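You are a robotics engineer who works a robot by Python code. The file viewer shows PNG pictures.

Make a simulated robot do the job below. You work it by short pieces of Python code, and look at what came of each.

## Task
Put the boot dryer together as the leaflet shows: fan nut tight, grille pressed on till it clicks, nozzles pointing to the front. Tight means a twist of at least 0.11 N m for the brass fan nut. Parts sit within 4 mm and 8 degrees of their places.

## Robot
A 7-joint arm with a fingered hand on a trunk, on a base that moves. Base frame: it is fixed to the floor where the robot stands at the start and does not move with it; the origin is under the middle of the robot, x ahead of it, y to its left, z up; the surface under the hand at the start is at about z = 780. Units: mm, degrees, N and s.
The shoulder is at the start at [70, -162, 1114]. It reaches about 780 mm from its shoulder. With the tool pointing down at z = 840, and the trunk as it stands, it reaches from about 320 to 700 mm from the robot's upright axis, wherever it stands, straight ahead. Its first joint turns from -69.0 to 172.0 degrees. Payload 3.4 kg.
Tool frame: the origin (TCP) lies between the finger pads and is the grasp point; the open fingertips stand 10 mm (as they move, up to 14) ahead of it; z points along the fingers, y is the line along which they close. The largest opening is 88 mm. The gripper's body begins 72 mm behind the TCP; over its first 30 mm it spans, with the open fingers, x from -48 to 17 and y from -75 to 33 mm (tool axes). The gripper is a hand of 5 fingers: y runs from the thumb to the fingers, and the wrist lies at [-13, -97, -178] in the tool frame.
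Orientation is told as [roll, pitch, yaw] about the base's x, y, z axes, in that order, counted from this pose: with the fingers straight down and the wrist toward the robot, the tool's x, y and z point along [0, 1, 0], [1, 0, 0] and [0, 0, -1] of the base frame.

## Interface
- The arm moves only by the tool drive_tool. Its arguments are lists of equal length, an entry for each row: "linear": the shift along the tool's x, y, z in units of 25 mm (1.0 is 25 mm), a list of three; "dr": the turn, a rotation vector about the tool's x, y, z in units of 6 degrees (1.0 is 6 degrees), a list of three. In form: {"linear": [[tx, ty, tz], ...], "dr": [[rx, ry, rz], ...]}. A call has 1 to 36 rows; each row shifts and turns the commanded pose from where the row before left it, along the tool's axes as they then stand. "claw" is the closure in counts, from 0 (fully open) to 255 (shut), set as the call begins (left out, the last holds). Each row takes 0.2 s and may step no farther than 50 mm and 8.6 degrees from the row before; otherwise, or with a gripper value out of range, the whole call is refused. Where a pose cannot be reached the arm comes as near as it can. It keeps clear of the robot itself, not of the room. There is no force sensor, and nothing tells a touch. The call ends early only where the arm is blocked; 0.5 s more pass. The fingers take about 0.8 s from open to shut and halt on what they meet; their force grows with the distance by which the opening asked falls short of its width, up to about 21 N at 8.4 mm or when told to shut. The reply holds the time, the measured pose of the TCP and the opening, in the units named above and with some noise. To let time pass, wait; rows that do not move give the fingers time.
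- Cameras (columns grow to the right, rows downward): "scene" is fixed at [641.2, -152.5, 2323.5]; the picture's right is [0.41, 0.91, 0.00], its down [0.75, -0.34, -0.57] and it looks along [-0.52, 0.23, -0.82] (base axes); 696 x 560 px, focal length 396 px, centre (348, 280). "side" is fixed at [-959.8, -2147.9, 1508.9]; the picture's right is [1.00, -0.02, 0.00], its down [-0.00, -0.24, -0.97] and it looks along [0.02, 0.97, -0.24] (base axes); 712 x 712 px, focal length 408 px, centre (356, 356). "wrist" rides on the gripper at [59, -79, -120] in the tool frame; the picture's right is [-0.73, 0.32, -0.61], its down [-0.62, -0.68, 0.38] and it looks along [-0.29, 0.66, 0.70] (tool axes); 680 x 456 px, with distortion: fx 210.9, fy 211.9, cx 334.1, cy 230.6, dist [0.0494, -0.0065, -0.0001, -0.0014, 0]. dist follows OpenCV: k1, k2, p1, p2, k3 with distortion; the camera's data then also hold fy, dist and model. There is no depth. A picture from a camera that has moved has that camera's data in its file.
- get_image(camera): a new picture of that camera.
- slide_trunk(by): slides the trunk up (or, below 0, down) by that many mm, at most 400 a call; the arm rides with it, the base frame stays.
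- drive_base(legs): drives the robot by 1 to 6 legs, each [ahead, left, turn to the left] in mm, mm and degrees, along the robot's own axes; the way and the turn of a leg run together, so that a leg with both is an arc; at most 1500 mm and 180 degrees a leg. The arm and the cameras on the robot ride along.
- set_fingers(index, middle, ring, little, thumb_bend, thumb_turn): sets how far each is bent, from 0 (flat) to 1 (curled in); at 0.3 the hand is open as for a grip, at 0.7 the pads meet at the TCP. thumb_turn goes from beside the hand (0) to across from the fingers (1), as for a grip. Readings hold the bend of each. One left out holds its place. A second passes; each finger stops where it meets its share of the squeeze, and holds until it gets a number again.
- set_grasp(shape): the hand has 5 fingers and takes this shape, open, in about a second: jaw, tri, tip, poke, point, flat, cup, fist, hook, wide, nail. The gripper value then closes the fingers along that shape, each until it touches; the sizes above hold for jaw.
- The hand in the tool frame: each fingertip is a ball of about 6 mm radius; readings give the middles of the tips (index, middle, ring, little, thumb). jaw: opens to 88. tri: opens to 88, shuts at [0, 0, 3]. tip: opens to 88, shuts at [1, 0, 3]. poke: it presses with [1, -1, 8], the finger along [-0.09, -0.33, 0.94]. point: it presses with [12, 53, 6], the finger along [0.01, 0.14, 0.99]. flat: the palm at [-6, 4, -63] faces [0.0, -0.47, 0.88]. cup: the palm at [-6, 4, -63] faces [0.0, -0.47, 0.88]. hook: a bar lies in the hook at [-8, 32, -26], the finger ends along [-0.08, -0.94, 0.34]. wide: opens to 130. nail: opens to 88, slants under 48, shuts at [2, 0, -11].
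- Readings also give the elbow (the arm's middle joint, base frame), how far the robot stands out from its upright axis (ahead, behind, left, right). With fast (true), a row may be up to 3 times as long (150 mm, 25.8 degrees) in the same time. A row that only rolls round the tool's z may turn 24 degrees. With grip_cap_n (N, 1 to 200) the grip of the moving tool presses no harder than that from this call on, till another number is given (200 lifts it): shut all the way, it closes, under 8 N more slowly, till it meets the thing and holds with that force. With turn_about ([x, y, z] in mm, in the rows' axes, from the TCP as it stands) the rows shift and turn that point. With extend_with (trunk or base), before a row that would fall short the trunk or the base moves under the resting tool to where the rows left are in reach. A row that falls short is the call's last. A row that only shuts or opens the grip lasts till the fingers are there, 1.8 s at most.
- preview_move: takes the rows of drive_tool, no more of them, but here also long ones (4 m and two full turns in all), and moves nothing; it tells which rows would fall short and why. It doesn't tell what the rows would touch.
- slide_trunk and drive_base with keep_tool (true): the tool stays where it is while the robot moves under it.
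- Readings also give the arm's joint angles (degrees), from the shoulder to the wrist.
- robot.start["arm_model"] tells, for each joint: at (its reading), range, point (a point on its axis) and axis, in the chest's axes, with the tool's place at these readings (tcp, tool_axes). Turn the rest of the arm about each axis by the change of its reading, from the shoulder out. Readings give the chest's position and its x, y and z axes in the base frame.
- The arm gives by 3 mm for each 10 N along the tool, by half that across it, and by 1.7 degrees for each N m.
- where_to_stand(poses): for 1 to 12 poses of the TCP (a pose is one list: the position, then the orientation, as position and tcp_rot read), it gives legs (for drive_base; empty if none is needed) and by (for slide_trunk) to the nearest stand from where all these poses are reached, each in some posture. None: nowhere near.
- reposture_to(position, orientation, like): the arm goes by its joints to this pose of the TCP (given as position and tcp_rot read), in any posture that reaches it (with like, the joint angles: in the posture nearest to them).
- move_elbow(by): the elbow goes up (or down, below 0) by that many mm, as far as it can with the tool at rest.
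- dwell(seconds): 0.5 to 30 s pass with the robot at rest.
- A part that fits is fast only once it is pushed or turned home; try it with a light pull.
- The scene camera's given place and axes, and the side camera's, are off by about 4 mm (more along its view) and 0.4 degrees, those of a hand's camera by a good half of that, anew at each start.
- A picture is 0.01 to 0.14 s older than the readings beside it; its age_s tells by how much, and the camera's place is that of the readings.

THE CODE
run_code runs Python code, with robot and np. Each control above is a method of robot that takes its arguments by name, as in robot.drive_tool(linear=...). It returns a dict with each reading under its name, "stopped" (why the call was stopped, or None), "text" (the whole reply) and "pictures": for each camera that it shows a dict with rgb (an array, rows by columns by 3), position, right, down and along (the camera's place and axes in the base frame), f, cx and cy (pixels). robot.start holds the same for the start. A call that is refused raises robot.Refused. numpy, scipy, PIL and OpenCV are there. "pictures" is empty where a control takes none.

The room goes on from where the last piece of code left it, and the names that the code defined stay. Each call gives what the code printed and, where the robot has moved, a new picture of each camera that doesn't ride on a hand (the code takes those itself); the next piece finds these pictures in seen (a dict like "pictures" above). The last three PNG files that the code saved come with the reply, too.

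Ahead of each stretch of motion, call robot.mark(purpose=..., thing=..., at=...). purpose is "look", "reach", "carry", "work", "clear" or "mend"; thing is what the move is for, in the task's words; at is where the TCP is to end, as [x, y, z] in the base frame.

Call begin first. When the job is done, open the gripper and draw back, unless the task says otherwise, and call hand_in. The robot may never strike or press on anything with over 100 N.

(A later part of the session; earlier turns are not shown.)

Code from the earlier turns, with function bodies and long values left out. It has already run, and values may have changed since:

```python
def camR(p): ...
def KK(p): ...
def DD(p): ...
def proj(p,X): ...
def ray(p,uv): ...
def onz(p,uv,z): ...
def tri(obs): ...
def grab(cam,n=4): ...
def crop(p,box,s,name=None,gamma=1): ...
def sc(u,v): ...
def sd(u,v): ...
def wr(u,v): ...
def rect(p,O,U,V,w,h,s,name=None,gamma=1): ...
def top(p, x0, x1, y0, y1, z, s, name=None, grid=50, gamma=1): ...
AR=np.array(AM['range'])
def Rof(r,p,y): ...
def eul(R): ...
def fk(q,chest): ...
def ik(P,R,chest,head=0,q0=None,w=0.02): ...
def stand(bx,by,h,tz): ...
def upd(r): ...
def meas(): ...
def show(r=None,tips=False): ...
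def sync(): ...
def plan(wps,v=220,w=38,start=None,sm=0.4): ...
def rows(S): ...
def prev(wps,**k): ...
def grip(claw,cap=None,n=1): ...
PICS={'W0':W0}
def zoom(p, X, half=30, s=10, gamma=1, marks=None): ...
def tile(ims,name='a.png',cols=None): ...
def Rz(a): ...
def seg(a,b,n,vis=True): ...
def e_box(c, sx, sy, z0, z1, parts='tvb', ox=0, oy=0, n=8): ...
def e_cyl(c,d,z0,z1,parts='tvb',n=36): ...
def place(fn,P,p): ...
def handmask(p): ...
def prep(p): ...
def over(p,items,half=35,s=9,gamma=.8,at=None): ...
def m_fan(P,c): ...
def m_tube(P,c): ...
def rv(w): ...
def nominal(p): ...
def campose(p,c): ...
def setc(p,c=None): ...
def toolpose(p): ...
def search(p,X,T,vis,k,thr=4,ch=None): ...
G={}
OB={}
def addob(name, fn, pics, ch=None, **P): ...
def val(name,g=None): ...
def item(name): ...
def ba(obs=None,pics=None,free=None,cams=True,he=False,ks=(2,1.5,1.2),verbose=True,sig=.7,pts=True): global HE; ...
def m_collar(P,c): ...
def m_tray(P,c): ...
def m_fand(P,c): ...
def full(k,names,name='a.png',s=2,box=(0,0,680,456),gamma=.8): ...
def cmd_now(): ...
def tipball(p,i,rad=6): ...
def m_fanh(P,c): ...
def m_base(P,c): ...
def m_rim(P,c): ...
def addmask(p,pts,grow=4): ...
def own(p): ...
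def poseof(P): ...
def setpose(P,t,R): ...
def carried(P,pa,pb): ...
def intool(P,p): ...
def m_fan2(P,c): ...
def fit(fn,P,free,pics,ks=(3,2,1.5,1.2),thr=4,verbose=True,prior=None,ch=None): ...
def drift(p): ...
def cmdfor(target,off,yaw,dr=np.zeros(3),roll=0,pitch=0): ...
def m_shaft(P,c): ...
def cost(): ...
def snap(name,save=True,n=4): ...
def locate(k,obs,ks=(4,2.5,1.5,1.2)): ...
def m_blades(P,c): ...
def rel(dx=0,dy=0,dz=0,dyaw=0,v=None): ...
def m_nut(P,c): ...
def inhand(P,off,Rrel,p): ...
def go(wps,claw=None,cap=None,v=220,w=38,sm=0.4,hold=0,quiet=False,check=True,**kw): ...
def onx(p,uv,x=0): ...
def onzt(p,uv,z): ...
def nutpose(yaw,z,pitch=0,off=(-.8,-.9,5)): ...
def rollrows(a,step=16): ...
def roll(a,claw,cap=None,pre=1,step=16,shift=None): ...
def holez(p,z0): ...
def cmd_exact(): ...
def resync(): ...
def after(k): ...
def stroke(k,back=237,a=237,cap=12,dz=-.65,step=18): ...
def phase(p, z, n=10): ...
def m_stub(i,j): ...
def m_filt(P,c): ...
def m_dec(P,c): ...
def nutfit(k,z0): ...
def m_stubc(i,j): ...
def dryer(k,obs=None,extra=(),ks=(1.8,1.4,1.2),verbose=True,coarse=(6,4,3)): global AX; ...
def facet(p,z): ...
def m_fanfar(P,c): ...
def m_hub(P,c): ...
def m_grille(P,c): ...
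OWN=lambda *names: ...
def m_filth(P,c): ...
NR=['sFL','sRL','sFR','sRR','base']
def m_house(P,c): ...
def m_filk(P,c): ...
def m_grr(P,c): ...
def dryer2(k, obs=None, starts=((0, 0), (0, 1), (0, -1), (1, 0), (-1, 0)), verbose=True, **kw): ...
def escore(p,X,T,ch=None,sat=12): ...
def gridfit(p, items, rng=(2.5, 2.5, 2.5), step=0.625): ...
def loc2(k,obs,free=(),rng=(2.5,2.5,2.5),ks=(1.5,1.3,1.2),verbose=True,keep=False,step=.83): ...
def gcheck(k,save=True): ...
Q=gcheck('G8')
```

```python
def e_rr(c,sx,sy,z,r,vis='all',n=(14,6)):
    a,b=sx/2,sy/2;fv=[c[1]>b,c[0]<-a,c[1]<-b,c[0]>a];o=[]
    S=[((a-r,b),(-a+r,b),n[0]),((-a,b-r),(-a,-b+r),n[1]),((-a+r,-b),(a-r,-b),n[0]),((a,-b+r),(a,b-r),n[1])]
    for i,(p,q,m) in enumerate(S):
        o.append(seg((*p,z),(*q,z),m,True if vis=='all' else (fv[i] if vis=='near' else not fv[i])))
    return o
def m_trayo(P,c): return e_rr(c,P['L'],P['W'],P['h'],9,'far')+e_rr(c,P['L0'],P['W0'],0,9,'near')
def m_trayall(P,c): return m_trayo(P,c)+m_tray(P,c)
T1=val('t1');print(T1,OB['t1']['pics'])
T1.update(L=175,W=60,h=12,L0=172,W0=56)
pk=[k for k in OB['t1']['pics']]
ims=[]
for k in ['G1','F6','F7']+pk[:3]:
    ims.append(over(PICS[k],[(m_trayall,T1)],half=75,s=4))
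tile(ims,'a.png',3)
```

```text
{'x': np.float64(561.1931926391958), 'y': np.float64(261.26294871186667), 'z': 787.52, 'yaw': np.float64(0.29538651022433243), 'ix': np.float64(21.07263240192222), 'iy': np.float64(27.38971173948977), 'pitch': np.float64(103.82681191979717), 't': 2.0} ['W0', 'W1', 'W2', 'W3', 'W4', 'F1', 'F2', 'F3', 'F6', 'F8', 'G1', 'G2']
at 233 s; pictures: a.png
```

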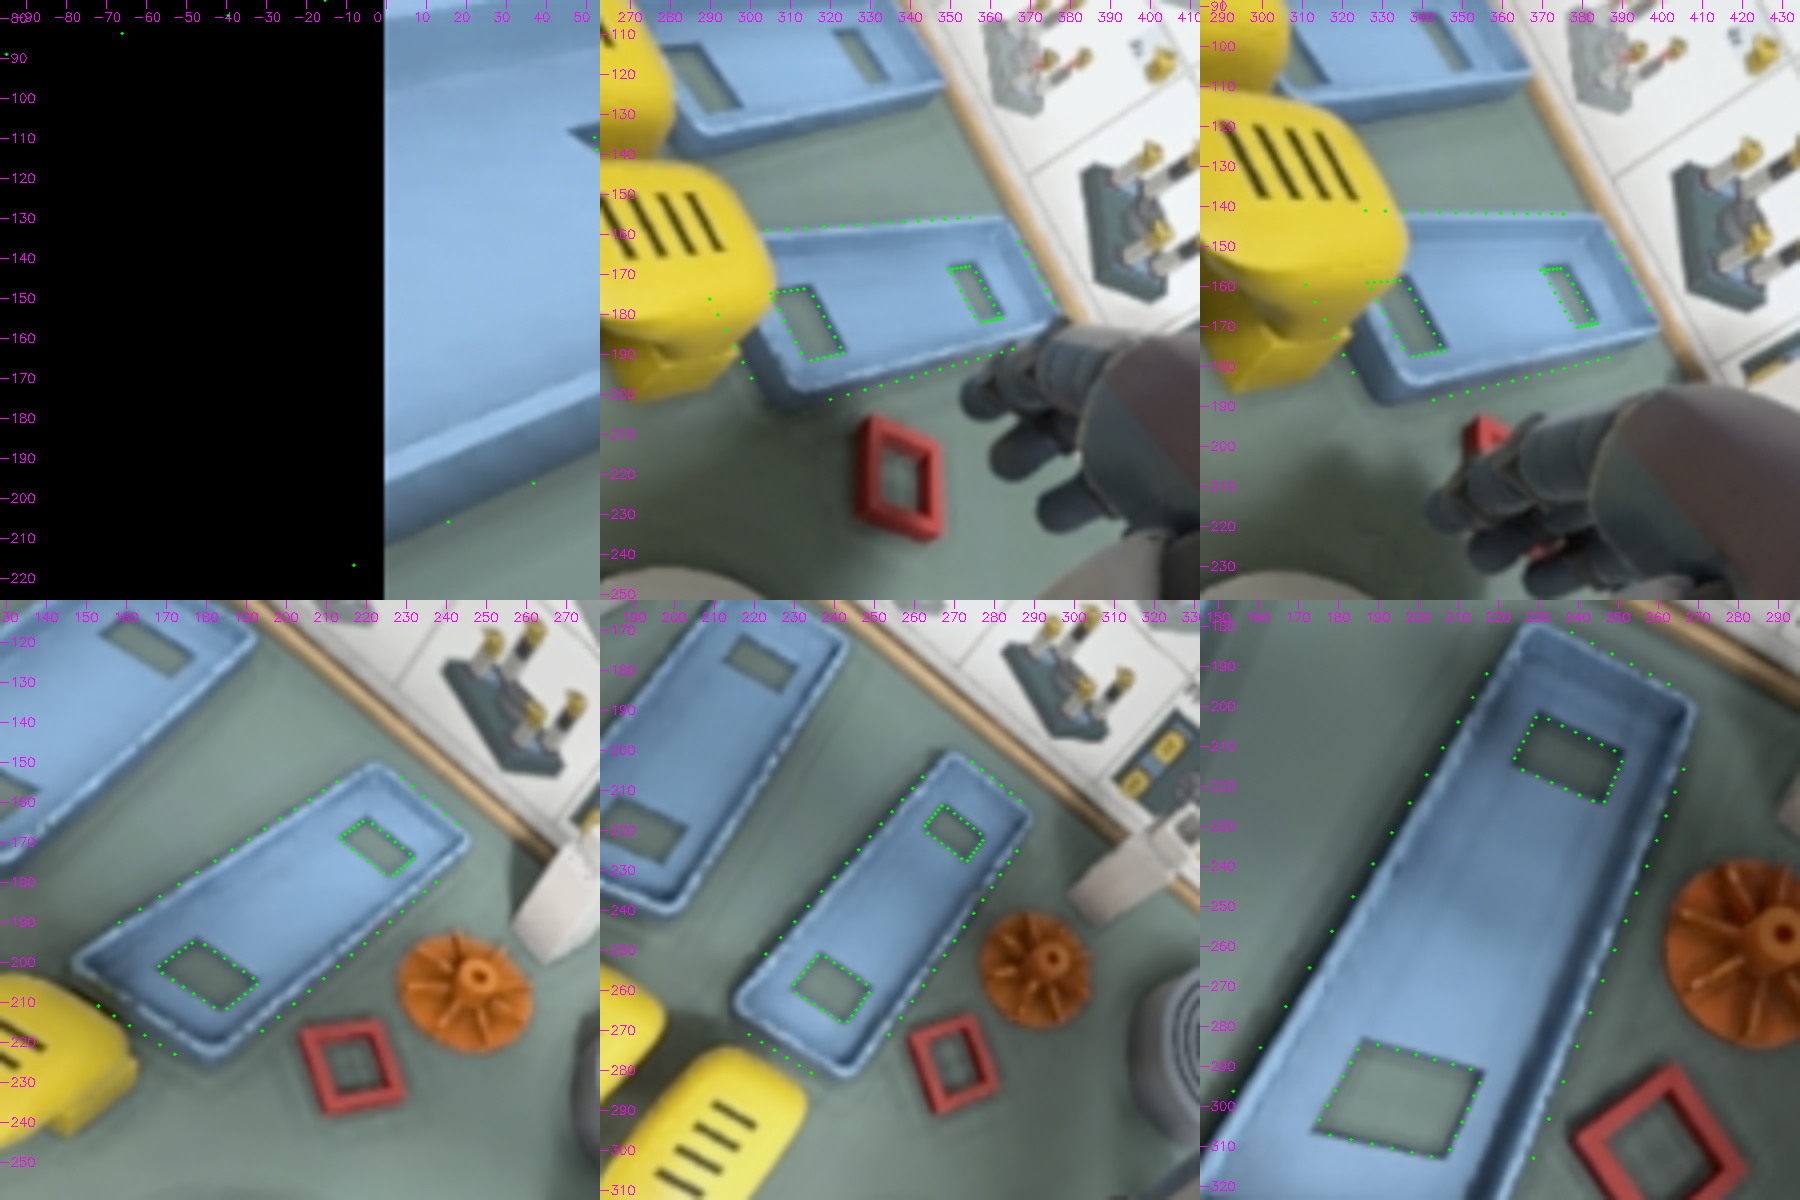

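```python
def m_trayo(P,c): return e_rr(c,P['L'],P['W'],P['h'],9,'far')+e_rr(c,P['L0'],P['W0'],0,9,'near')
def m_trayt(P,c): return e_rr(c,P['L'],P['W'],P['h'],9,'near')
T1.update(L=170,W=55,h=13,L0=167,W0=51)
pp=[PICS[k] for k in OB['t1']['pics']]
T1=fit(m_trayo,T1,'L W h L0 W0',pp,ch='blue',ks=(3,2,1.5,1.2))
ims=[]
for k in ['G1','G2','F6','W0','W2','W3']:
    p=PICS[k];at=[610,261,795] if k[0]=='G' else None
    ims.append(over(p,[(m_trayall,T1),(m_trayt,T1)],half=75,s=4,at=at))
tile(ims,'a.png',3)
```

```text
L=169.02(0.26) W=56.19(0.12) h=14.35(0.14) L0=169.25(0.41) W0=50.11(0.38) | n 342 res 0.30
at 233 s; pictures: a.png
```

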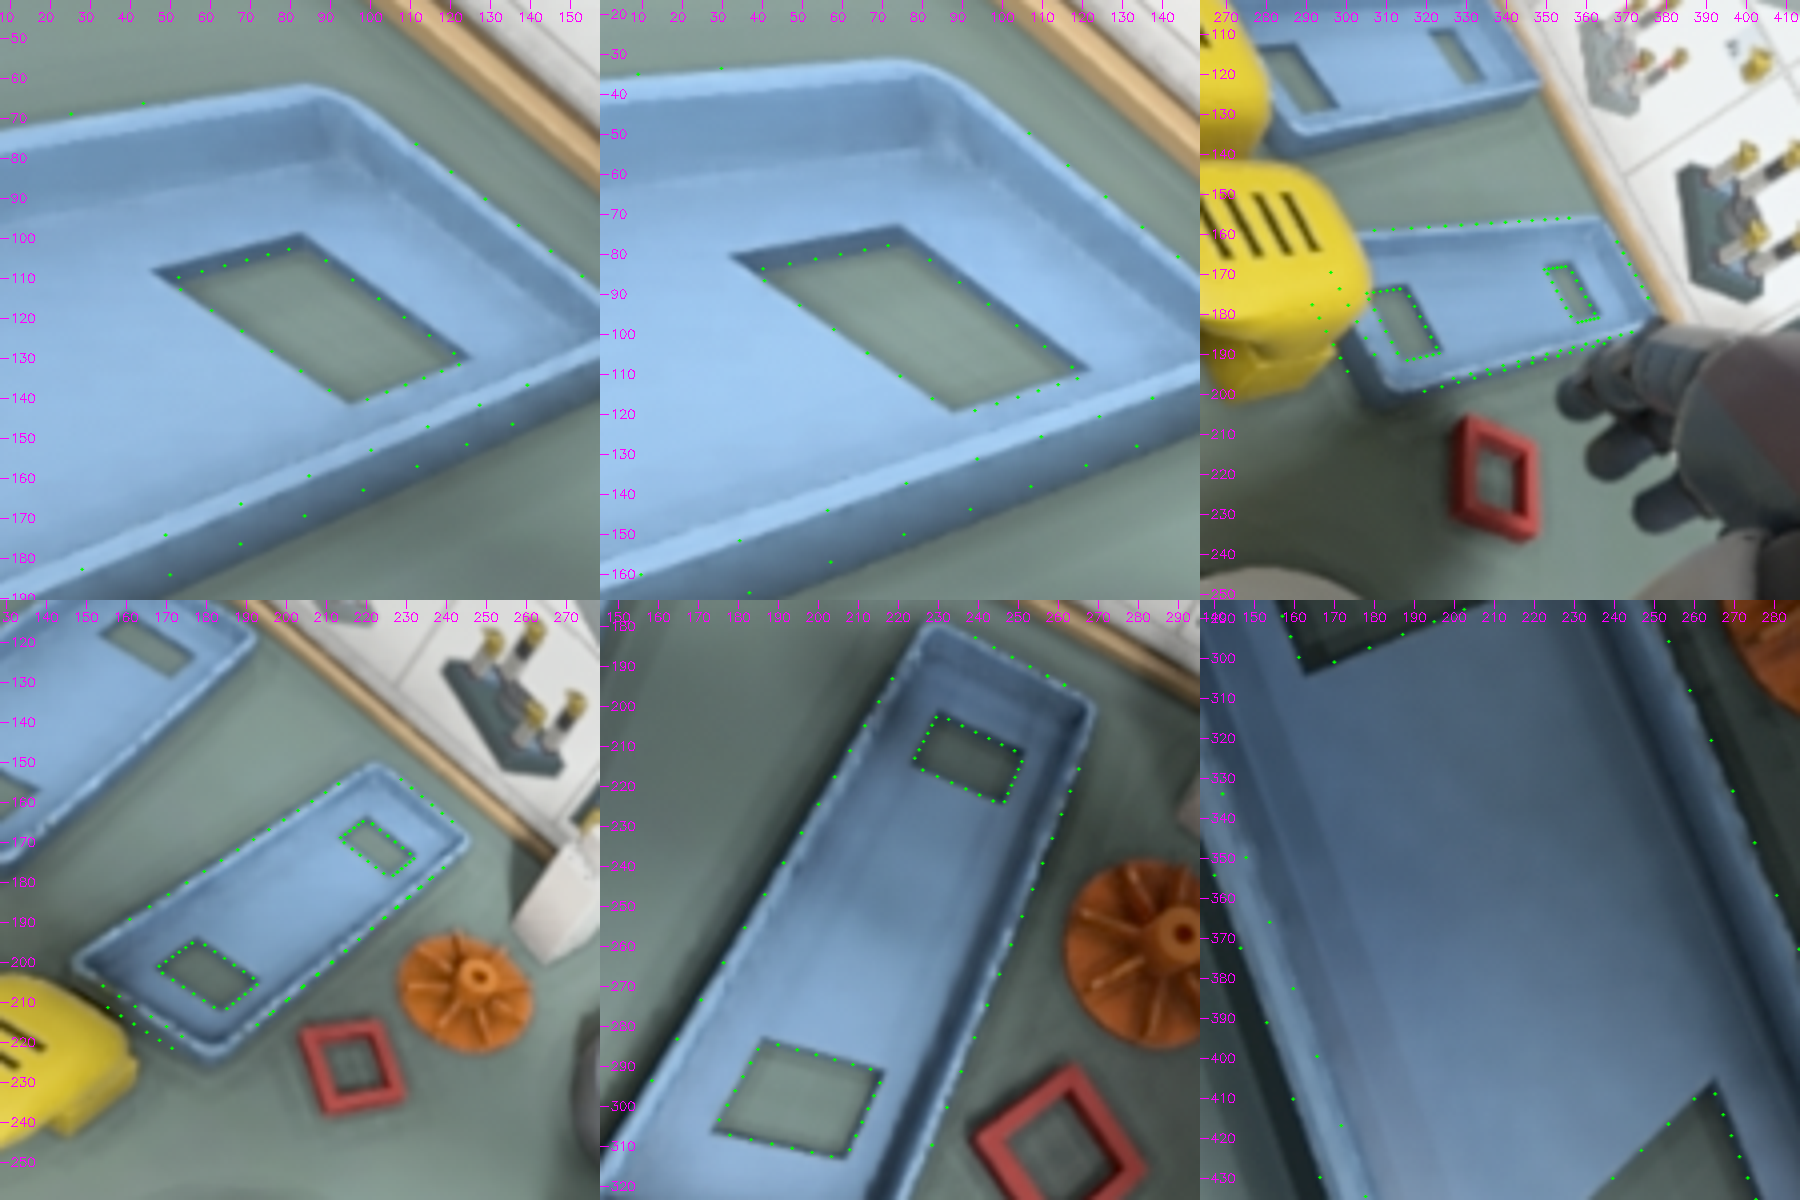

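```python
print(robot.start['arm_model'])
w1=[(492,-164,940,0,0,0),(540,0,945,0,0,35),(589,240,915,0,0,85),(589,261,850,0,0,90.3),(589,261,799,0,0,90.3)]
prev(w1,w=42)
print(robot.where_to_stand(poses=[[589,261,799,0,0,90],[589,261,930,0,0,90],[520,-270,900,0,0,90],[520,-270,847,0,0,90]])['text'])
```

```text
{'at': [126.65, 7.0, -100.18, 113.85, 85.47, -80.79, 107.35], 'range': [[-66.0, 170.0], [-23.0, 147.0], [-147.0, 147.0], [2.0, 144.0], [-164.0, 164.0], [-81.0, 81.0], [-172.0, 172.0]], 'point': [[69.2, -94.4, 0.1], [69.2, -160.9, 0.2], [143.0, -172.2, 55.1], [320.9, -170.6, 181.4], [332.5, -83.8, 170.6], [308.2, 83.6, 116.5], [341.3, 83.5, 72.7]], 'axis': [[0.0, -1.0, 0.0006], [0.5975, -0.0005, -0.8019], [0.7959, -0.1215, 0.5931], [-0.5708, 0.176, 0.802], [-0.1372, 0.9426, -0.3045], [0.762, 0.2968, 0.5756], [0.6028, -0.0002, -0.7979]], 'slides': [False, False, False, False, False, False, False], 'tcp': [405.3, 96.2, -61.2], 'tool_axes': [[0.0013, 1.0, 0.0007], [1.0, -0.0013, 0.0013], [0.0013, 0.0007, -1.0]]}
16 rows: would fall short: row 14, 15, 16 (row 14: the arm is stretched; short by 6.0 mm and 0.0 degrees; the last pose is in reach with the trunk moved by -100.0 mm; with extend_with the robot looks for a place from which the rows are in reach)
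fingertips at the last pose, as now bent (base frame): [[582.0, 275.0, 795.0], [596.0, 275.0, 795.0], [610.0, 256.0, 851.0], [620.0, 255.0, 856.0], [588.0, 245.0, 796.0]]
legs: [[0.0, -150.0, 0.0], [0.0, 0.0, 60.0]]
by: -200.0
at 233 s; pictures: scene, side
```

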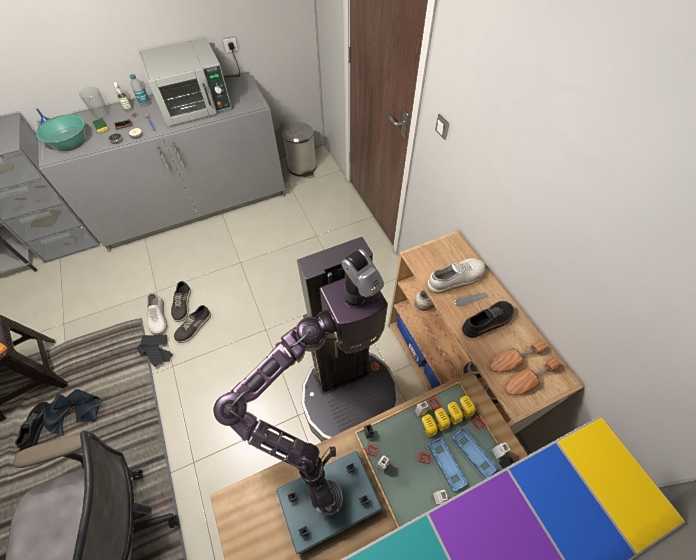

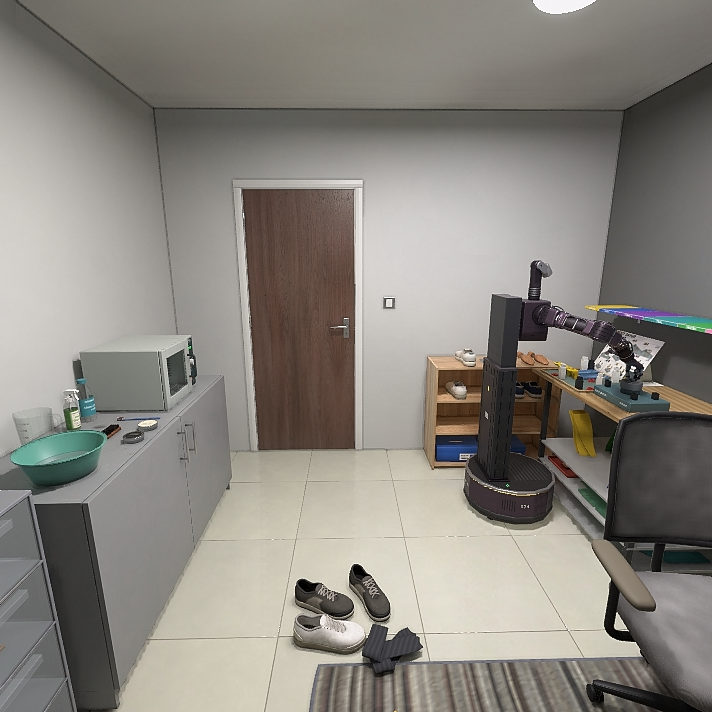

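```python
def chestof(x,y,h,z):
    a=np.radians(h);return np.array([x,y,z])
QS=np.array([70,45,-100,100,35,-55,75.])
def reach(st,pose,q0=None):
    q,e,pts=ik(pose[:3],Rof(0,0,pose[3]),chestof(*st),st[2],QS if q0 is None else q0)
    m=np.minimum(q-AR[:,0],AR[:,1]-q)
    return q,e,m,pts
POS=dict(t1=(589,261,799,90),t1u=(589,261,935,90),t2=(575,370,799,102),t2u=(575,370,935,102),TR=(520,-270,847,90),TRu=(520,-270,935,90),TL=(495,-60,847,90),
 cA=(411,38,785,-44),cB=(511,198,785,-37),cC=(357,333,785,92),cD=(488,442,785,102),
 FR=(440,-270,850,0),RR=(544,-270,850,0),FL=(440,-60,850,0),RL=(544,-60,850,0),RRu=(544,-270,1060,0),FRu=(440,-270,1000,0),FLu=(440,-60,1000,0),RLu=(544,-60,1060,0),
 W1=(363,266,850,0),W2=(473,50,850,33),W3=(640,180,850,-12),W4=(604,451,850,0),K1=(350,50,840,0),K2=(650,450,840,0),N1=(425,262,835,90),N4=(425,429,835,90),N4z=(425,429,835,0),
 RR9=(535,-270,1040,90),FR9=(430,-270,970,90),RL9=(535,-60,1040,90),FL9=(430,-60,970,90))
def table(sts,keys=None):
    for k in (keys or POS):
        s='%-5s'%k
        for st in sts:
            q,e,m,pts=reach(st,POS[k]);s+=' | %s e%3.0f q4 %3.0f m%3.0f(%d) ez%4.0f'%('X' if e>1 else ' ',e,q[3],m.min(),m.argmin()+1,pts[3][2])
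        print(s)
table([(25,125,0,1113),(25,125,15,1150),(20,190,15,1150),(20,250,20,1150)])
```

```text
t1    |   e  0 q4  34 m 15(6) ez1009 |   e  0 q4  57 m 23(6) ez1015 |   e  0 q4  63 m 21(6) ez1014 |   e  0 q4  72 m 22(6) ez1021
t1u   |   e  0 q4  47 m  5(6) ez1070 |   e  0 q4  69 m 12(6) ez1079 |   e  0 q4  75 m 10(6) ez1077 |   e  0 q4  83 m 11(6) ez1083
t2    | X e 33 q4  19 m  1(2) ez1038 | X e  7 q4  12 m 10(4) ez1056 |   e  0 q4  39 m 14(6) ez1023 |   e  0 q4  60 m 16(6) ez1012
t2u   | X e 22 q4  20 m  1(2) ez1111 |   e  0 q4  39 m  6(6) ez1095 |   e  0 q4  56 m  5(6) ez1080 |   e  0 q4  73 m  6(6) ez1074
TR    | X e  4 q4  43 m  1(6) ez1118 |   e  0 q4  46 m  1(6) ez1127 | X e 26 q4  36 m  1(6) ez1130 | X e 53 q4  30 m  1(6) ez1124
TRu   | X e 14 q4  55 m  1(6) ez1177 | X e 16 q4  61 m  1(6) ez1170 | X e 40 q4  50 m  1(6) ez1166 | X e 56 q4  42 m  1(6) ez1191
TL    |   e  0 q4  92 m  8(6) ez1025 |   e  0 q4  98 m 25(6) ez1105 |   e  0 q4  88 m 20(6) ez1116 |   e  0 q4  79 m 16(6) ez1137
cA    |   e  0 q4 126 m  1(6) ez1159 | X e 16 q4 128 m  1(7) ez1160 | X e 21 q4 131 m  1(6) ez1147 | X e 15 q4 134 m  1(6) ez1132
cB    |   e  0 q4  85 m  1(6) ez1112 |   e  0 q4  94 m  1(6) ez1133 |   e  0 q4 103 m  1(6) ez1136 |   e  0 q4 113 m  1(6) ez1140
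cC    |   e  0 q4  98 m 24(2) ez1030 |   e  0 q4 105 m 29(3) ez1085 |   e  0 q4 114 m 24(3) ez1100 |   e  0 q4 124 m 20(4) ez1105
cD    | X e 29 q4  39 m  1(2) ez1016 |   e  0 q4  34 m 11(2) ez1020 |   e  0 q4  58 m 25(6) ez1004 |   e  0 q4  78 m 29(6) ez1008
FR    |   e  0 q4 114 m 30(4) ez1109 |   e  0 q4 113 m 31(4) ez1197 |   e  0 q4  99 m 34(2) ez1154 |   e  0 q4  82 m 24(2) ez1084
RR    |   e  0 q4  92 m 39(6) ez1091 |   e  0 q4  94 m 49(3) ez1146 |   e  0 q4  79 m 42(3) ez1142 |   e  0 q4  60 m  5(3) ez1099
FL    |   e  0 q4 137 m  7(4) ez1077 |   e  0 q4 141 m  3(4) ez1128 |   e  0 q4 134 m 10(4) ez1150 |   e  0 q4 127 m 17(4) ez1181
RL    |   e  0 q4 113 m 18(6) ez1080 |   e  0 q4 119 m 24(6) ez1118 |   e  0 q4 113 m 31(4) ez1130 |   e  0 q4 108 m 36(4) ez1150
RRu   |   e  0 q4  89 m  4(6) ez1136 |   e  0 q4  97 m  9(6) ez1156 |   e  0 q4  81 m  9(6) ez1156 |   e  0 q4  63 m  6(6) ez1153
FRu   |   e  0 q4 115 m 13(6) ez1119 |   e  0 q4 118 m 23(6) ez1160 |   e  0 q4 104 m 20(6) ez1143 |   e  0 q4  87 m 13(6) ez1121
FLu   |   e  0 q4 138 m  1(6) ez1163 | X e 14 q4 143 m  1(4) ez1159 |   e  0 q4 141 m  3(4) ez1161 |   e  0 q4 133 m 11(4) ez1177
RLu   |   e  0 q4 110 m  1(6) ez1181 |   e  0 q4 121 m  1(6) ez1188 |   e  0 q4 116 m  1(6) ez1161 |   e  0 q4 110 m  6(6) ez1157
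W1    |   e  0 q4 117 m  1(6) ez1184 |   e  0 q4 124 m  1(6) ez1209 |   e  0 q4 135 m  1(6) ez1219 | X e 18 q4 143 m  1(6) ez1220
W2    |   e  0 q4 125 m 19(4) ez1082 |   e  0 q4 131 m 13(4) ez1110 |   e  0 q4 128 m 16(4) ez1125 |   e  0 q4 125 m 19(4) ez1153
W3    |   e  0 q4  67 m  5(6) ez1060 |   e  0 q4  81 m  4(6) ez1082 |   e  0 q4  87 m  7(6) ez1087 |   e  0 q4  96 m 11(6) ez1098
W4    | X e 74 q4  48 m  1(2) ez1046 | X e 23 q4  26 m  1(2) ez1078 |   e  0 q4  41 m 12(2) ez1077 |   e  0 q4  70 m  5(6) ez1078
K1    | X e 34 q4 143 m  1(4) ez1165 | X e 51 q4 143 m  1(6) ez1165 | X e 53 q4 143 m  1(4) ez1084 | X e 39 q4 143 m  1(4) ez1177
K2    | X e 92 q4  41 m  1(2) ez1043 | X e 45 q4  18 m  1(2) ez1075 | X e 12 q4  12 m  2(2) ez1078 |   e  0 q4  53 m 14(6) ez1075
N1    |   e  0 q4 100 m 30(6) ez1032 |   e  0 q4 109 m 35(4) ez1093 |   e  0 q4 115 m 29(4) ez1092 |   e  0 q4 122 m 22(4) ez1100
N4    |   e  0 q4  64 m  6(2) ez1018 |   e  0 q4  78 m 26(2) ez1053 |   e  0 q4  92 m 38(6) ez1067 |   e  0 q4 106 m 38(4) ez1095
N4z   | X e 39 q4  78 m  1(2) ez1059 |   e  0 q4  74 m  1(6) ez1122 |   e  0 q4  92 m  1(6) ez1144 |   e  0 q4 110 m  1(6) ez1168
RR9   | X e 42 q4  61 m  1(6) ez1221 | X e 27 q4  63 m  1(6) ez1268 | X e 52 q4  56 m  1(6) ez1260 | X e 76 q4  49 m  1(6) ez1253
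FR9   | X e 19 q4  83 m  1(6) ez1168 |   e  0 q4  81 m  1(6) ez1219 | X e 14 q4  68 m  1(6) ez1248 | X e 41 q4  60 m  1(6) ez1242
RL9   |   e  0 q4  78 m  1(6) ez1178 |   e  0 q4  90 m  1(6) ez1173 |   e  0 q4  80 m  1(6) ez1212 |   e  0 q4  71 m  1(6) ez1268
FL9   |   e  0 q4 111 m  2(6) ez1084 |   e  0 q4 119 m 15(6) ez1151 |   e  0 q4 110 m  7(6) ez1147 |   e  0 q4 100 m  1(6) ez1162
at 233 s; pictures: none, as the robot has not moved
```

```python
table([(25,125,0,1213),(25,125,0,1170),(25,125,0,1150),(25,125,10,1213),(25,90,15,1213)],['t1','t1u','TR','TRu','TL'])
print()
table([(20,220,20,1213),(20,240,20,1213),(20,250,25,1250),(0,240,25,1213),(-20,240,30,1213)])
```

```text
t1    | X e 16 q4  12 m  8(2) ez1087 | X e  4 q4  12 m  7(2) ez1065 |   e  0 q4  18 m 10(2) ez1046 |   e  0 q4  29 m 23(6) ez1063 |   e  0 q4  30 m 26(6) ez1062
t1u   |   e  0 q4  41 m 13(6) ez1122 |   e  0 q4  45 m  9(6) ez1098 |   e  0 q4  46 m  8(6) ez1088 |   e  0 q4  59 m 16(6) ez1112 |   e  0 q4  60 m 18(6) ez1114
TR    | X e  8 q4  25 m  1(6) ez1135 | X e  4 q4  34 m  1(5) ez1129 | X e  4 q4  37 m  1(5) ez1125 | X e  2 q4  29 m  1(6) ez1141 |   e  0 q4  48 m  1(6) ez1119
TRu   | X e  4 q4  41 m  1(6) ez1209 | X e  6 q4  48 m  1(6) ez1199 | X e  8 q4  50 m  1(6) ez1193 |   e  0 q4  47 m  1(6) ez1211 |   e  0 q4  61 m  1(6) ez1184
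TL    |   e  0 q4  81 m 15(6) ez1080 |   e  0 q4  87 m 13(6) ez1058 |   e  0 q4  89 m 11(6) ez1046 |   e  0 q4  88 m 23(6) ez1109 |   e  0 q4  94 m 31(6) ez1123

t1    |   e  0 q4  60 m 25(6) ez1050 |   e  0 q4  61 m 25(6) ez1051 |   e  0 q4  57 m  9(3) ez1172 |   e  0 q4  57 m 23(6) ez1054 |   e  0 q4  52 m 22(6) ez1057
t1u   |   e  0 q4  79 m 17(6) ez1117 |   e  0 q4  80 m 17(6) ez1118 |   e  0 q4  81 m 22(6) ez1148 |   e  0 q4  77 m 16(6) ez1122 |   e  0 q4  73 m 16(6) ez1127
t2    |   e  0 q4  40 m 19(6) ez1053 |   e  0 q4  45 m 19(6) ez1050 |   e  0 q4  43 m 21(6) ez1072 |   e  0 q4  41 m 18(6) ez1054 |   e  0 q4  36 m 16(6) ez1059
t2u   |   e  0 q4  65 m 11(6) ez1109 |   e  0 q4  68 m 11(6) ez1108 |   e  0 q4  71 m 16(6) ez1131 |   e  0 q4  65 m 11(6) ez1111 |   e  0 q4  63 m 10(6) ez1114
TR    | X e 44 q4  22 m  1(6) ez1140 | X e 54 q4  20 m  1(6) ez1138 | X e 67 q4  12 m  1(6) ez1147 | X e 63 q4  17 m  1(6) ez1135 | X e 73 q4  15 m  1(6) ez1133
TRu   | X e 41 q4  37 m  1(6) ez1204 | X e 49 q4  34 m  1(6) ez1202 | X e 55 q4  28 m  1(6) ez1216 | X e 57 q4  30 m  1(6) ez1197 | X e 65 q4  29 m  1(6) ez1200
TL    |   e  0 q4  77 m 25(6) ez1172 |   e  0 q4  73 m 22(6) ez1171 |   e  0 q4  65 m 11(5) ez1200 |   e  0 q4  68 m 16(5) ez1179 |   e  0 q4  61 m  7(5) ez1182
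cA    | X e  8 q4 124 m  1(6) ez1160 | X e  4 q4 125 m  1(6) ez1160 |   e  0 q4 119 m  1(6) ez1159 |   e  0 q4 124 m  1(6) ez1159 |   e  0 q4 122 m  1(6) ez1147
cB    |   e  0 q4 101 m  1(6) ez1141 |   e  0 q4 103 m  1(6) ez1140 |   e  0 q4  99 m  1(6) ez1139 |   e  0 q4 102 m  1(6) ez1134 |   e  0 q4 100 m  1(6) ez1127
cC    |   e  0 q4 111 m 22(3) ez1120 |   e  0 q4 113 m 21(3) ez1124 |   e  0 q4 110 m 24(3) ez1134 |   e  0 q4 113 m 20(3) ez1132 |   e  0 q4 112 m 19(3) ez1142
cD    |   e  0 q4  60 m 31(6) ez1038 |   e  0 q4  64 m 32(6) ez1038 |   e  0 q4  63 m 36(6) ez1060 |   e  0 q4  63 m 31(6) ez1040 |   e  0 q4  62 m 31(6) ez1042
FR    |   e  0 q4  83 m 33(3) ez1234 |   e  0 q4  77 m 32(3) ez1231 |   e  0 q4  66 m  1(3) ez1239 |   e  0 q4  73 m 24(3) ez1228 |   e  0 q4  67 m 14(3) ez1223
RR    |   e  0 q4  62 m  3(5) ez1192 |   e  0 q4  54 m  1(5) ez1180 |   e  0 q4  39 m 30(3) ez1188 |   e  0 q4  46 m 28(3) ez1181 |   e  0 q4  34 m 27(3) ez1164
FL    |   e  0 q4 124 m 20(4) ez1214 |   e  0 q4 121 m 23(4) ez1217 |   e  0 q4 114 m 10(3) ez1241 |   e  0 q4 118 m 26(4) ez1220 |   e  0 q4 115 m 23(3) ez1220
RL    |   e  0 q4 105 m 39(4) ez1191 |   e  0 q4 102 m 42(4) ez1194 |   e  0 q4  96 m 36(3) ez1230 |   e  0 q4  99 m 41(3) ez1201 |   e  0 q4  95 m 39(3) ez1208
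RRu   |   e  0 q4  76 m 20(6) ez1208 |   e  0 q4  70 m 19(6) ez1207 |   e  0 q4  65 m 22(6) ez1225 |   e  0 q4  63 m 17(6) ez1202 |   e  0 q4  56 m 15(6) ez1197
FRu   |   e  0 q4  95 m 22(2) ez1186 |   e  0 q4  90 m 23(2) ez1177 |   e  0 q4  84 m 17(2) ez1189 |   e  0 q4  85 m 20(2) ez1169 |   e  0 q4  80 m 18(2) ez1160
FLu   |   e  0 q4 137 m  7(4) ez1252 |   e  0 q4 134 m 10(4) ez1259 |   e  0 q4 131 m 13(4) ez1319 |   e  0 q4 131 m 13(4) ez1270 |   e  0 q4 127 m 17(4) ez1282
RLu   |   e  0 q4 117 m 16(6) ez1220 |   e  0 q4 114 m 18(6) ez1221 |   e  0 q4 114 m 29(6) ez1268 |   e  0 q4 111 m 20(6) ez1223 |   e  0 q4 107 m 21(6) ez1225
W1    | X e 14 q4 133 m  1(6) ez1223 | X e 20 q4 135 m  1(6) ez1218 | X e 27 q4 132 m  1(6) ez1206 | X e 19 q4 135 m  1(6) ez1211 | X e 17 q4 136 m  1(6) ez1206
W2    |   e  0 q4 120 m 24(4) ez1187 |   e  0 q4 119 m 25(4) ez1193 |   e  0 q4 113 m 31(4) ez1230 |   e  0 q4 116 m 28(4) ez1203 |   e  0 q4 113 m 31(4) ez1213
W3    |   e  0 q4  87 m 15(6) ez1126 |   e  0 q4  88 m 17(6) ez1130 |   e  0 q4  87 m 22(6) ez1157 |   e  0 q4  86 m 20(6) ez1136 |   e  0 q4  84 m 23(6) ez1143
W4    |   e  0 q4  52 m 14(6) ez1106 |   e  0 q4  59 m 13(6) ez1106 |   e  0 q4  62 m 15(6) ez1125 |   e  0 q4  59 m 14(6) ez1109 |   e  0 q4  59 m 16(6) ez1113
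K1    | X e  7 q4 143 m  1(4) ez1162 | X e  1 q4 143 m  1(4) ez1179 |   e  0 q4 136 m  8(4) ez1209 |   e  0 q4 141 m  3(4) ez1194 |   e  0 q4 139 m  5(4) ez1208
K2    |   e  0 q4  17 m 12(2) ez1106 |   e  0 q4  35 m 22(2) ez1104 |   e  0 q4  40 m 26(6) ez1123 |   e  0 q4  35 m 26(6) ez1106 |   e  0 q4  33 m 28(6) ez1107
N1    |   e  0 q4 113 m  2(3) ez1215 |   e  0 q4 114 m  1(3) ez1215 |   e  0 q4 111 m  4(3) ez1219 |   e  0 q4 112 m 32(4) ez1149 |   e  0 q4 110 m 34(4) ez1147
N4    |   e  0 q4  94 m 30(3) ez1146 |   e  0 q4  97 m 10(3) ez1204 |   e  0 q4  97 m 14(3) ez1199 |   e  0 q4  97 m  7(3) ez1210 |   e  0 q4  96 m 36(3) ez1142
N4z   |   e  0 q4  96 m  1(6) ez1162 |   e  0 q4 101 m  1(6) ez1167 |   e  0 q4 101 m  1(6) ez1176 |   e  0 q4 102 m  1(6) ez1165 |   e  0 q4 103 m  1(6) ez1161
RR9   | X e 53 q4  48 m  1(6) ez1283 | X e 61 q4  45 m  1(6) ez1279 | X e 63 q4  40 m  1(6) ez1291 | X e 68 q4  42 m  1(6) ez1274 | X e 76 q4  39 m  1(5) ez1269
FR9   | X e 19 q4  56 m  1(6) ez1264 | X e 27 q4  54 m  1(6) ez1261 | X e 32 q4  47 m  1(6) ez1268 | X e 34 q4  51 m  1(6) ez1257 | X e 42 q4  47 m  1(6) ez1251
RL9   |   e  0 q4  79 m  5(6) ez1258 |   e  0 q4  75 m  2(6) ez1255 |   e  0 q4  73 m  1(6) ez1259 |   e  0 q4  69 m  1(6) ez1259 |   e  0 q4  63 m  1(6) ez1276
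FL9   |   e  0 q4 104 m  9(6) ez1188 |   e  0 q4 100 m  5(6) ez1184 |   e  0 q4  96 m  2(6) ez1189 |   e  0 q4  96 m  1(6) ez1171 |   e  0 q4  92 m  1(6) ez1179
at 233 s; pictures: none, as the robot has not moved
```

```python
POS.update(TRm=(492,-270,847,-90),TRmu=(492,-270,935,-90),TR0=(492,-270,847,90))
table([(20,240,20,1213),(0,240,25,1213),(20,240,15,1213),(25,125,0,1213)],['TRm','TRmu','TR0'])
print()
table([(25,40,20,1190),(25,0,30,1213),(25,50,25,1213),(25,-20,35,1213)],['t1','t1u','TR','TRu','TL','t2','t2u'])
```

```text
TRm   |   e  0 q4  77 m 19(6) ez1190 |   e  0 q4  72 m 23(6) ez1193 |   e  0 q4  76 m 15(6) ez1178 |   e  0 q4  88 m  1(6) ez1177
TRmu  |   e  0 q4  87 m  4(6) ez1212 |   e  0 q4  82 m  7(6) ez1216 |   e  0 q4  86 m  1(6) ez1204 |   e  0 q4  97 m  1(6) ez1259
TR0   | X e 44 q4  24 m  1(6) ez1144 | X e 52 q4  22 m  1(6) ez1141 | X e 43 q4  24 m  1(6) ez1143 |   e  0 q4  36 m  1(6) ez1132

t1    |   e  0 q4  33 m 27(6) ez1049 |   e  0 q4  32 m 30(4) ez1062 |   e  0 q4  40 m 29(6) ez1055 |   e  0 q4  35 m 32(6) ez1061
t1u   |   e  0 q4  58 m 18(6) ez1105 |   e  0 q4  60 m 22(6) ez1120 |   e  0 q4  65 m 21(6) ez1117 |   e  0 q4  62 m 24(6) ez1122
TR    |   e  0 q4  68 m 15(6) ez1147 |   e  0 q4  75 m 11(5) ez1195 |   e  0 q4  63 m 14(5) ez1176 |   e  0 q4  79 m  1(3) ez1170
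TRu   |   e  0 q4  76 m  7(6) ez1182 |   e  0 q4  84 m  9(6) ez1179 |   e  0 q4  73 m  9(6) ez1204 |   e  0 q4  88 m  5(6) ez1150
TL    |   e  0 q4 102 m 36(6) ez1123 |   e  0 q4 105 m 39(4) ez1164 |   e  0 q4 101 m 43(6) ez1159 |   e  0 q4 107 m 37(4) ez1177
t2    | X e 41 q4  12 m 10(4) ez1079 | X e 44 q4  12 m 10(4) ez1091 | X e 32 q4  12 m 10(4) ez1090 | X e 43 q4  12 m 10(4) ez1090
t2u   | X e 16 q4  12 m  9(2) ez1148 | X e 15 q4  12 m 10(4) ez1159 | X e  3 q4  12 m 10(4) ez1158 | X e 14 q4  12 m 10(4) ez1159
at 233 s; pictures: none, as the robot has not moved
```

```python
robot.mark(purpose='clear',thing='grille',at=[492,-160,945])
grip(120,200,n=1)
go([(492.4,-164,945,0,0,8)],v=120)
snap('G9',False);loc2('G9',NR,verbose=False)
GRD=fit(m_grille,{**Q},'x y z rx ry',[PICS['G9']],ks=(3,2,1.5,1.2),prior=dict(x=.3,y=.3,z=.1));print(poseof(GRD)[0]-[G['d.x'],G['d.y'],0])
robot.mark(purpose='reach',thing='blue tray',at=[561,261,799])
upd(robot.set_grasp(shape='jaw'))
r=upd(robot.drive_base(legs=[[3,117,25]]));print(r['text']);resync()
snap('T1')
```

```text
t 234.1 pos [491.8, -164.5, 912.0] rot [0.1, 0.0, 0.0] open 46.0 stop None q [75.0, 74.3, -98.9, 115.5, 41.4, -47.9, 62.2] chest [24.2, 124.6, 1214.8]
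  cmd [ 492.38 -164.25  911.57    0.      0.      0.  ] meas-cmd [-0.58 -0.25  0.43  0.1   0.    0.  ]
  tips [[7.5, 28.8, 4.6], [-6.7, 29.7, 4.2], [-21.1, -5.3, -47.2], [-30.2, -6.8, -52.5], [-0.4, -30.3, 1.8]] bend [0.48, 0.48, 0.96, 0.96, 0.5, 1.0]
t 235.3 pos [492.7, -164.0, 944.8] rot [0.2, 0.1, 7.7] open 46.0 stop None q [79.9, 77.0, -97.6, 116.2, 53.3, -46.3, 46.5] chest [24.3, 124.5, 1214.8]
  cmd [ 492.4 -164.   945.     0.     0.     8. ] meas-cmd [ 0.3  0.  -0.2  0.2  0.1 -0.3]
x=492.47(0.12) y=-164.95(0.12) z=862.81(0.23) rx=-0.53(0.29) ry=-1.57(0.33) | n 83 res 0.21
[  0.32   0.05 862.81]
time: 238.3
position: [549.1, 174.1, 945.1]
tcp_rot: [0.0, 0.2, 33.1]
opening: 87.3
shape: jaw
bend: [0.31, 0.3, 0.3, 0.3, 0.33, 0.98]
fingertips: [[6.0, 48.2, 2.8], [-9.0, 50.7, 3.0], [-23.0, 50.1, 0.4], [-36.5, 48.8, -15.6], [0.1, -50.0, 0.5]]
joint angles: [79.9, 77.0, -97.6, 116.2, 53.7, -46.2, 45.8]
elbow: [339.6, -103.4, 1193.6]
trunk travel left (down, up): [-701.0, 239.0]
robot x, y, heading: [1.6, 241.1, 24.7]
stands out: [534.0, 261.0, 261.0, 524.0]
chest position: [3.0, 238.0, 1215.0]
chest axes: [[0.9075, 0.42, -0.0005], [-0.42, 0.9075, 0.0017], [0.0012, -0.0013, 1.0]]
cmd [548.49 172.82 944.64   0.09   0.14  33.04] meas [549.1 174.1 945.1   0.    0.2  33.1]
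at 238 s; pictures: scene, side, w.png
```

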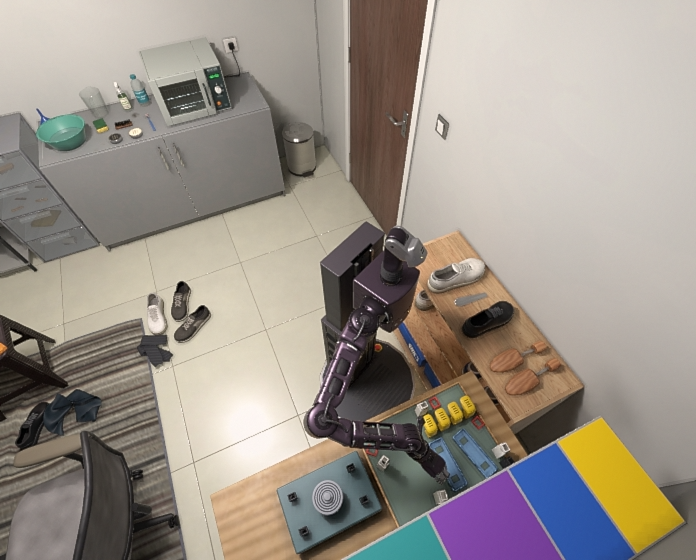

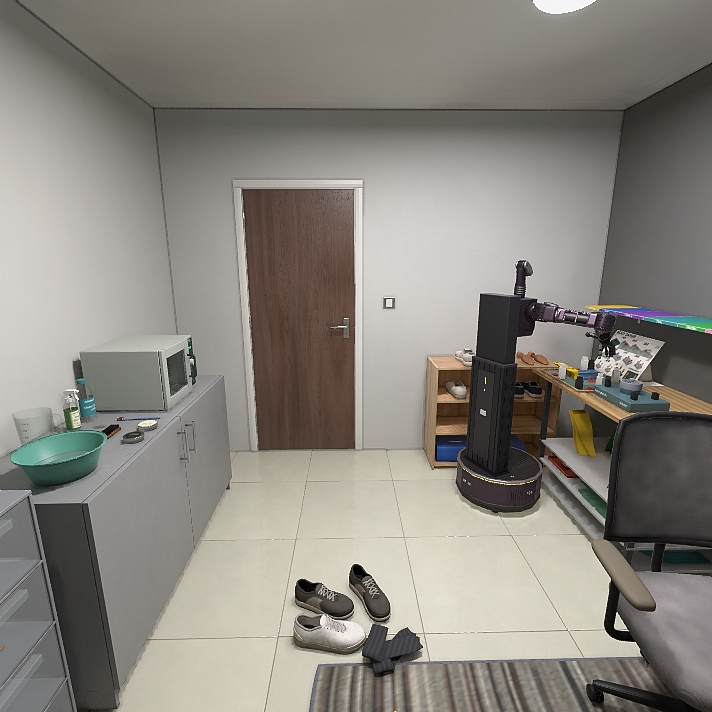

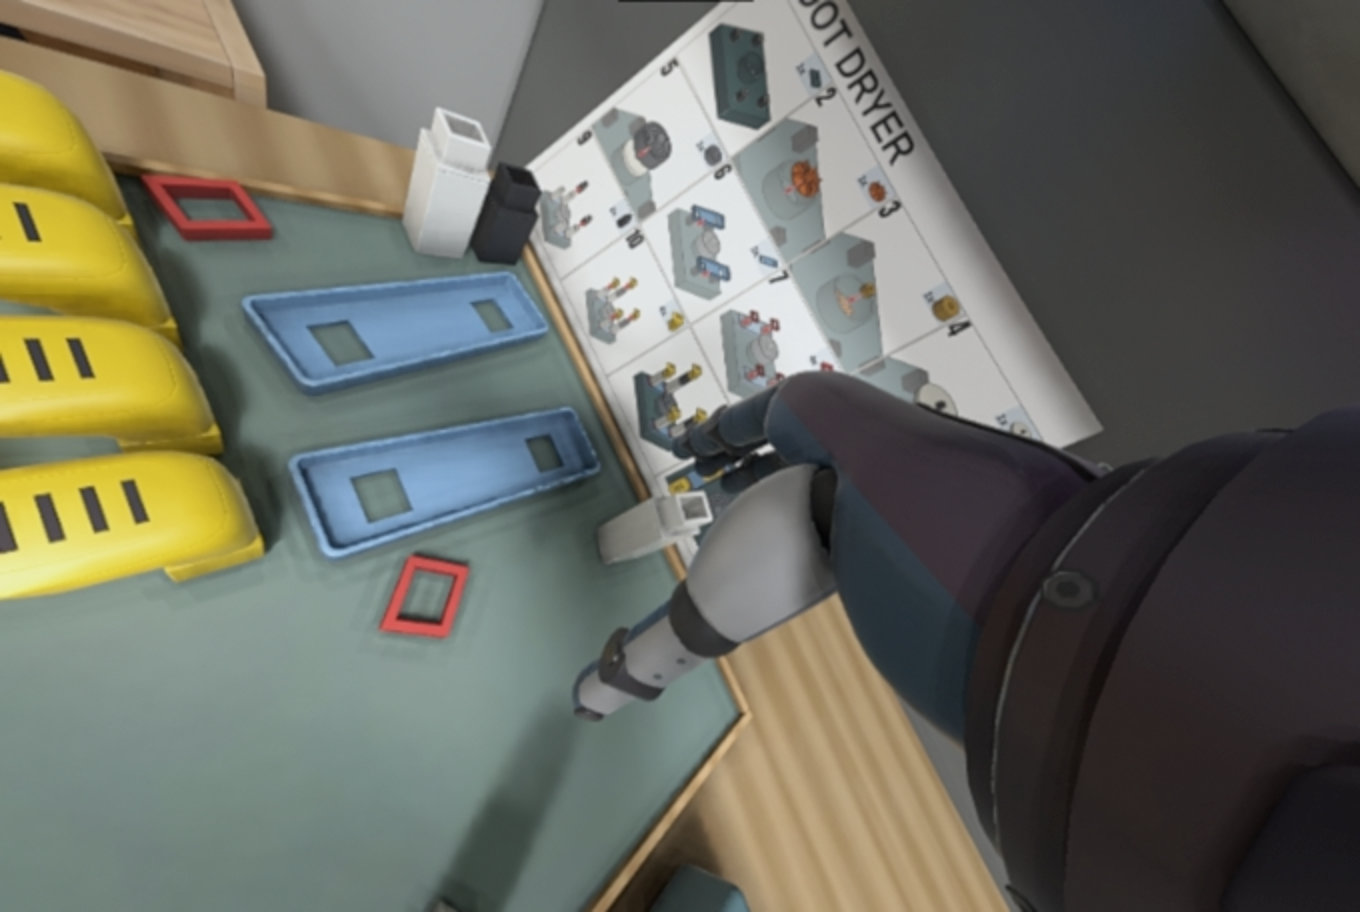

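```python
loc2('T1',['t1','t2','cB','cD'],rng=(4,4,2),keep=True,step=1)
full('T1',['t1','t2','cB','cD'],'a.png')
wa=[(563,240,900,0,0,75),(566,261.3,850,0,0,90.3),(566,261.3,799,0,0,90.3)]
wb=[(566,261.3,880,0,0,90.3),(560,225,935,0,0,75),(530,-20,938,0,0,0),(495,-240,935,0,0,-80),(492,-270,915,0,0,-90),(492,-270,847,0,0,-90)]
prev(wa+wb,w=42)
```

```text
T1 c-HE [ 0.02 -0.91 -0.31  0.02  0.05  0.01] sd [0.18 0.2  0.31]
res t1/T1:48:0.17 t2/T1:48:0.17 cB/T1:52:0.15 cD/T1:50:0.51
grid [1. 0. 0.] tool [548.02 173.35 945.42] [ 0.11  0.14 32.98] drift [-0.47  0.53  0.78  0.02 -0.01 -0.06]
35 rows: every row is in reach
fingertips at the last pose, as now bent (base frame): [[497.0, -318.0, 844.0], [483.0, -320.0, 844.0], [469.0, -320.0, 846.0], [456.0, -318.0, 863.0], [492.0, -220.0, 846.0]]
at 238 s; pictures: scene, side, a.png
```

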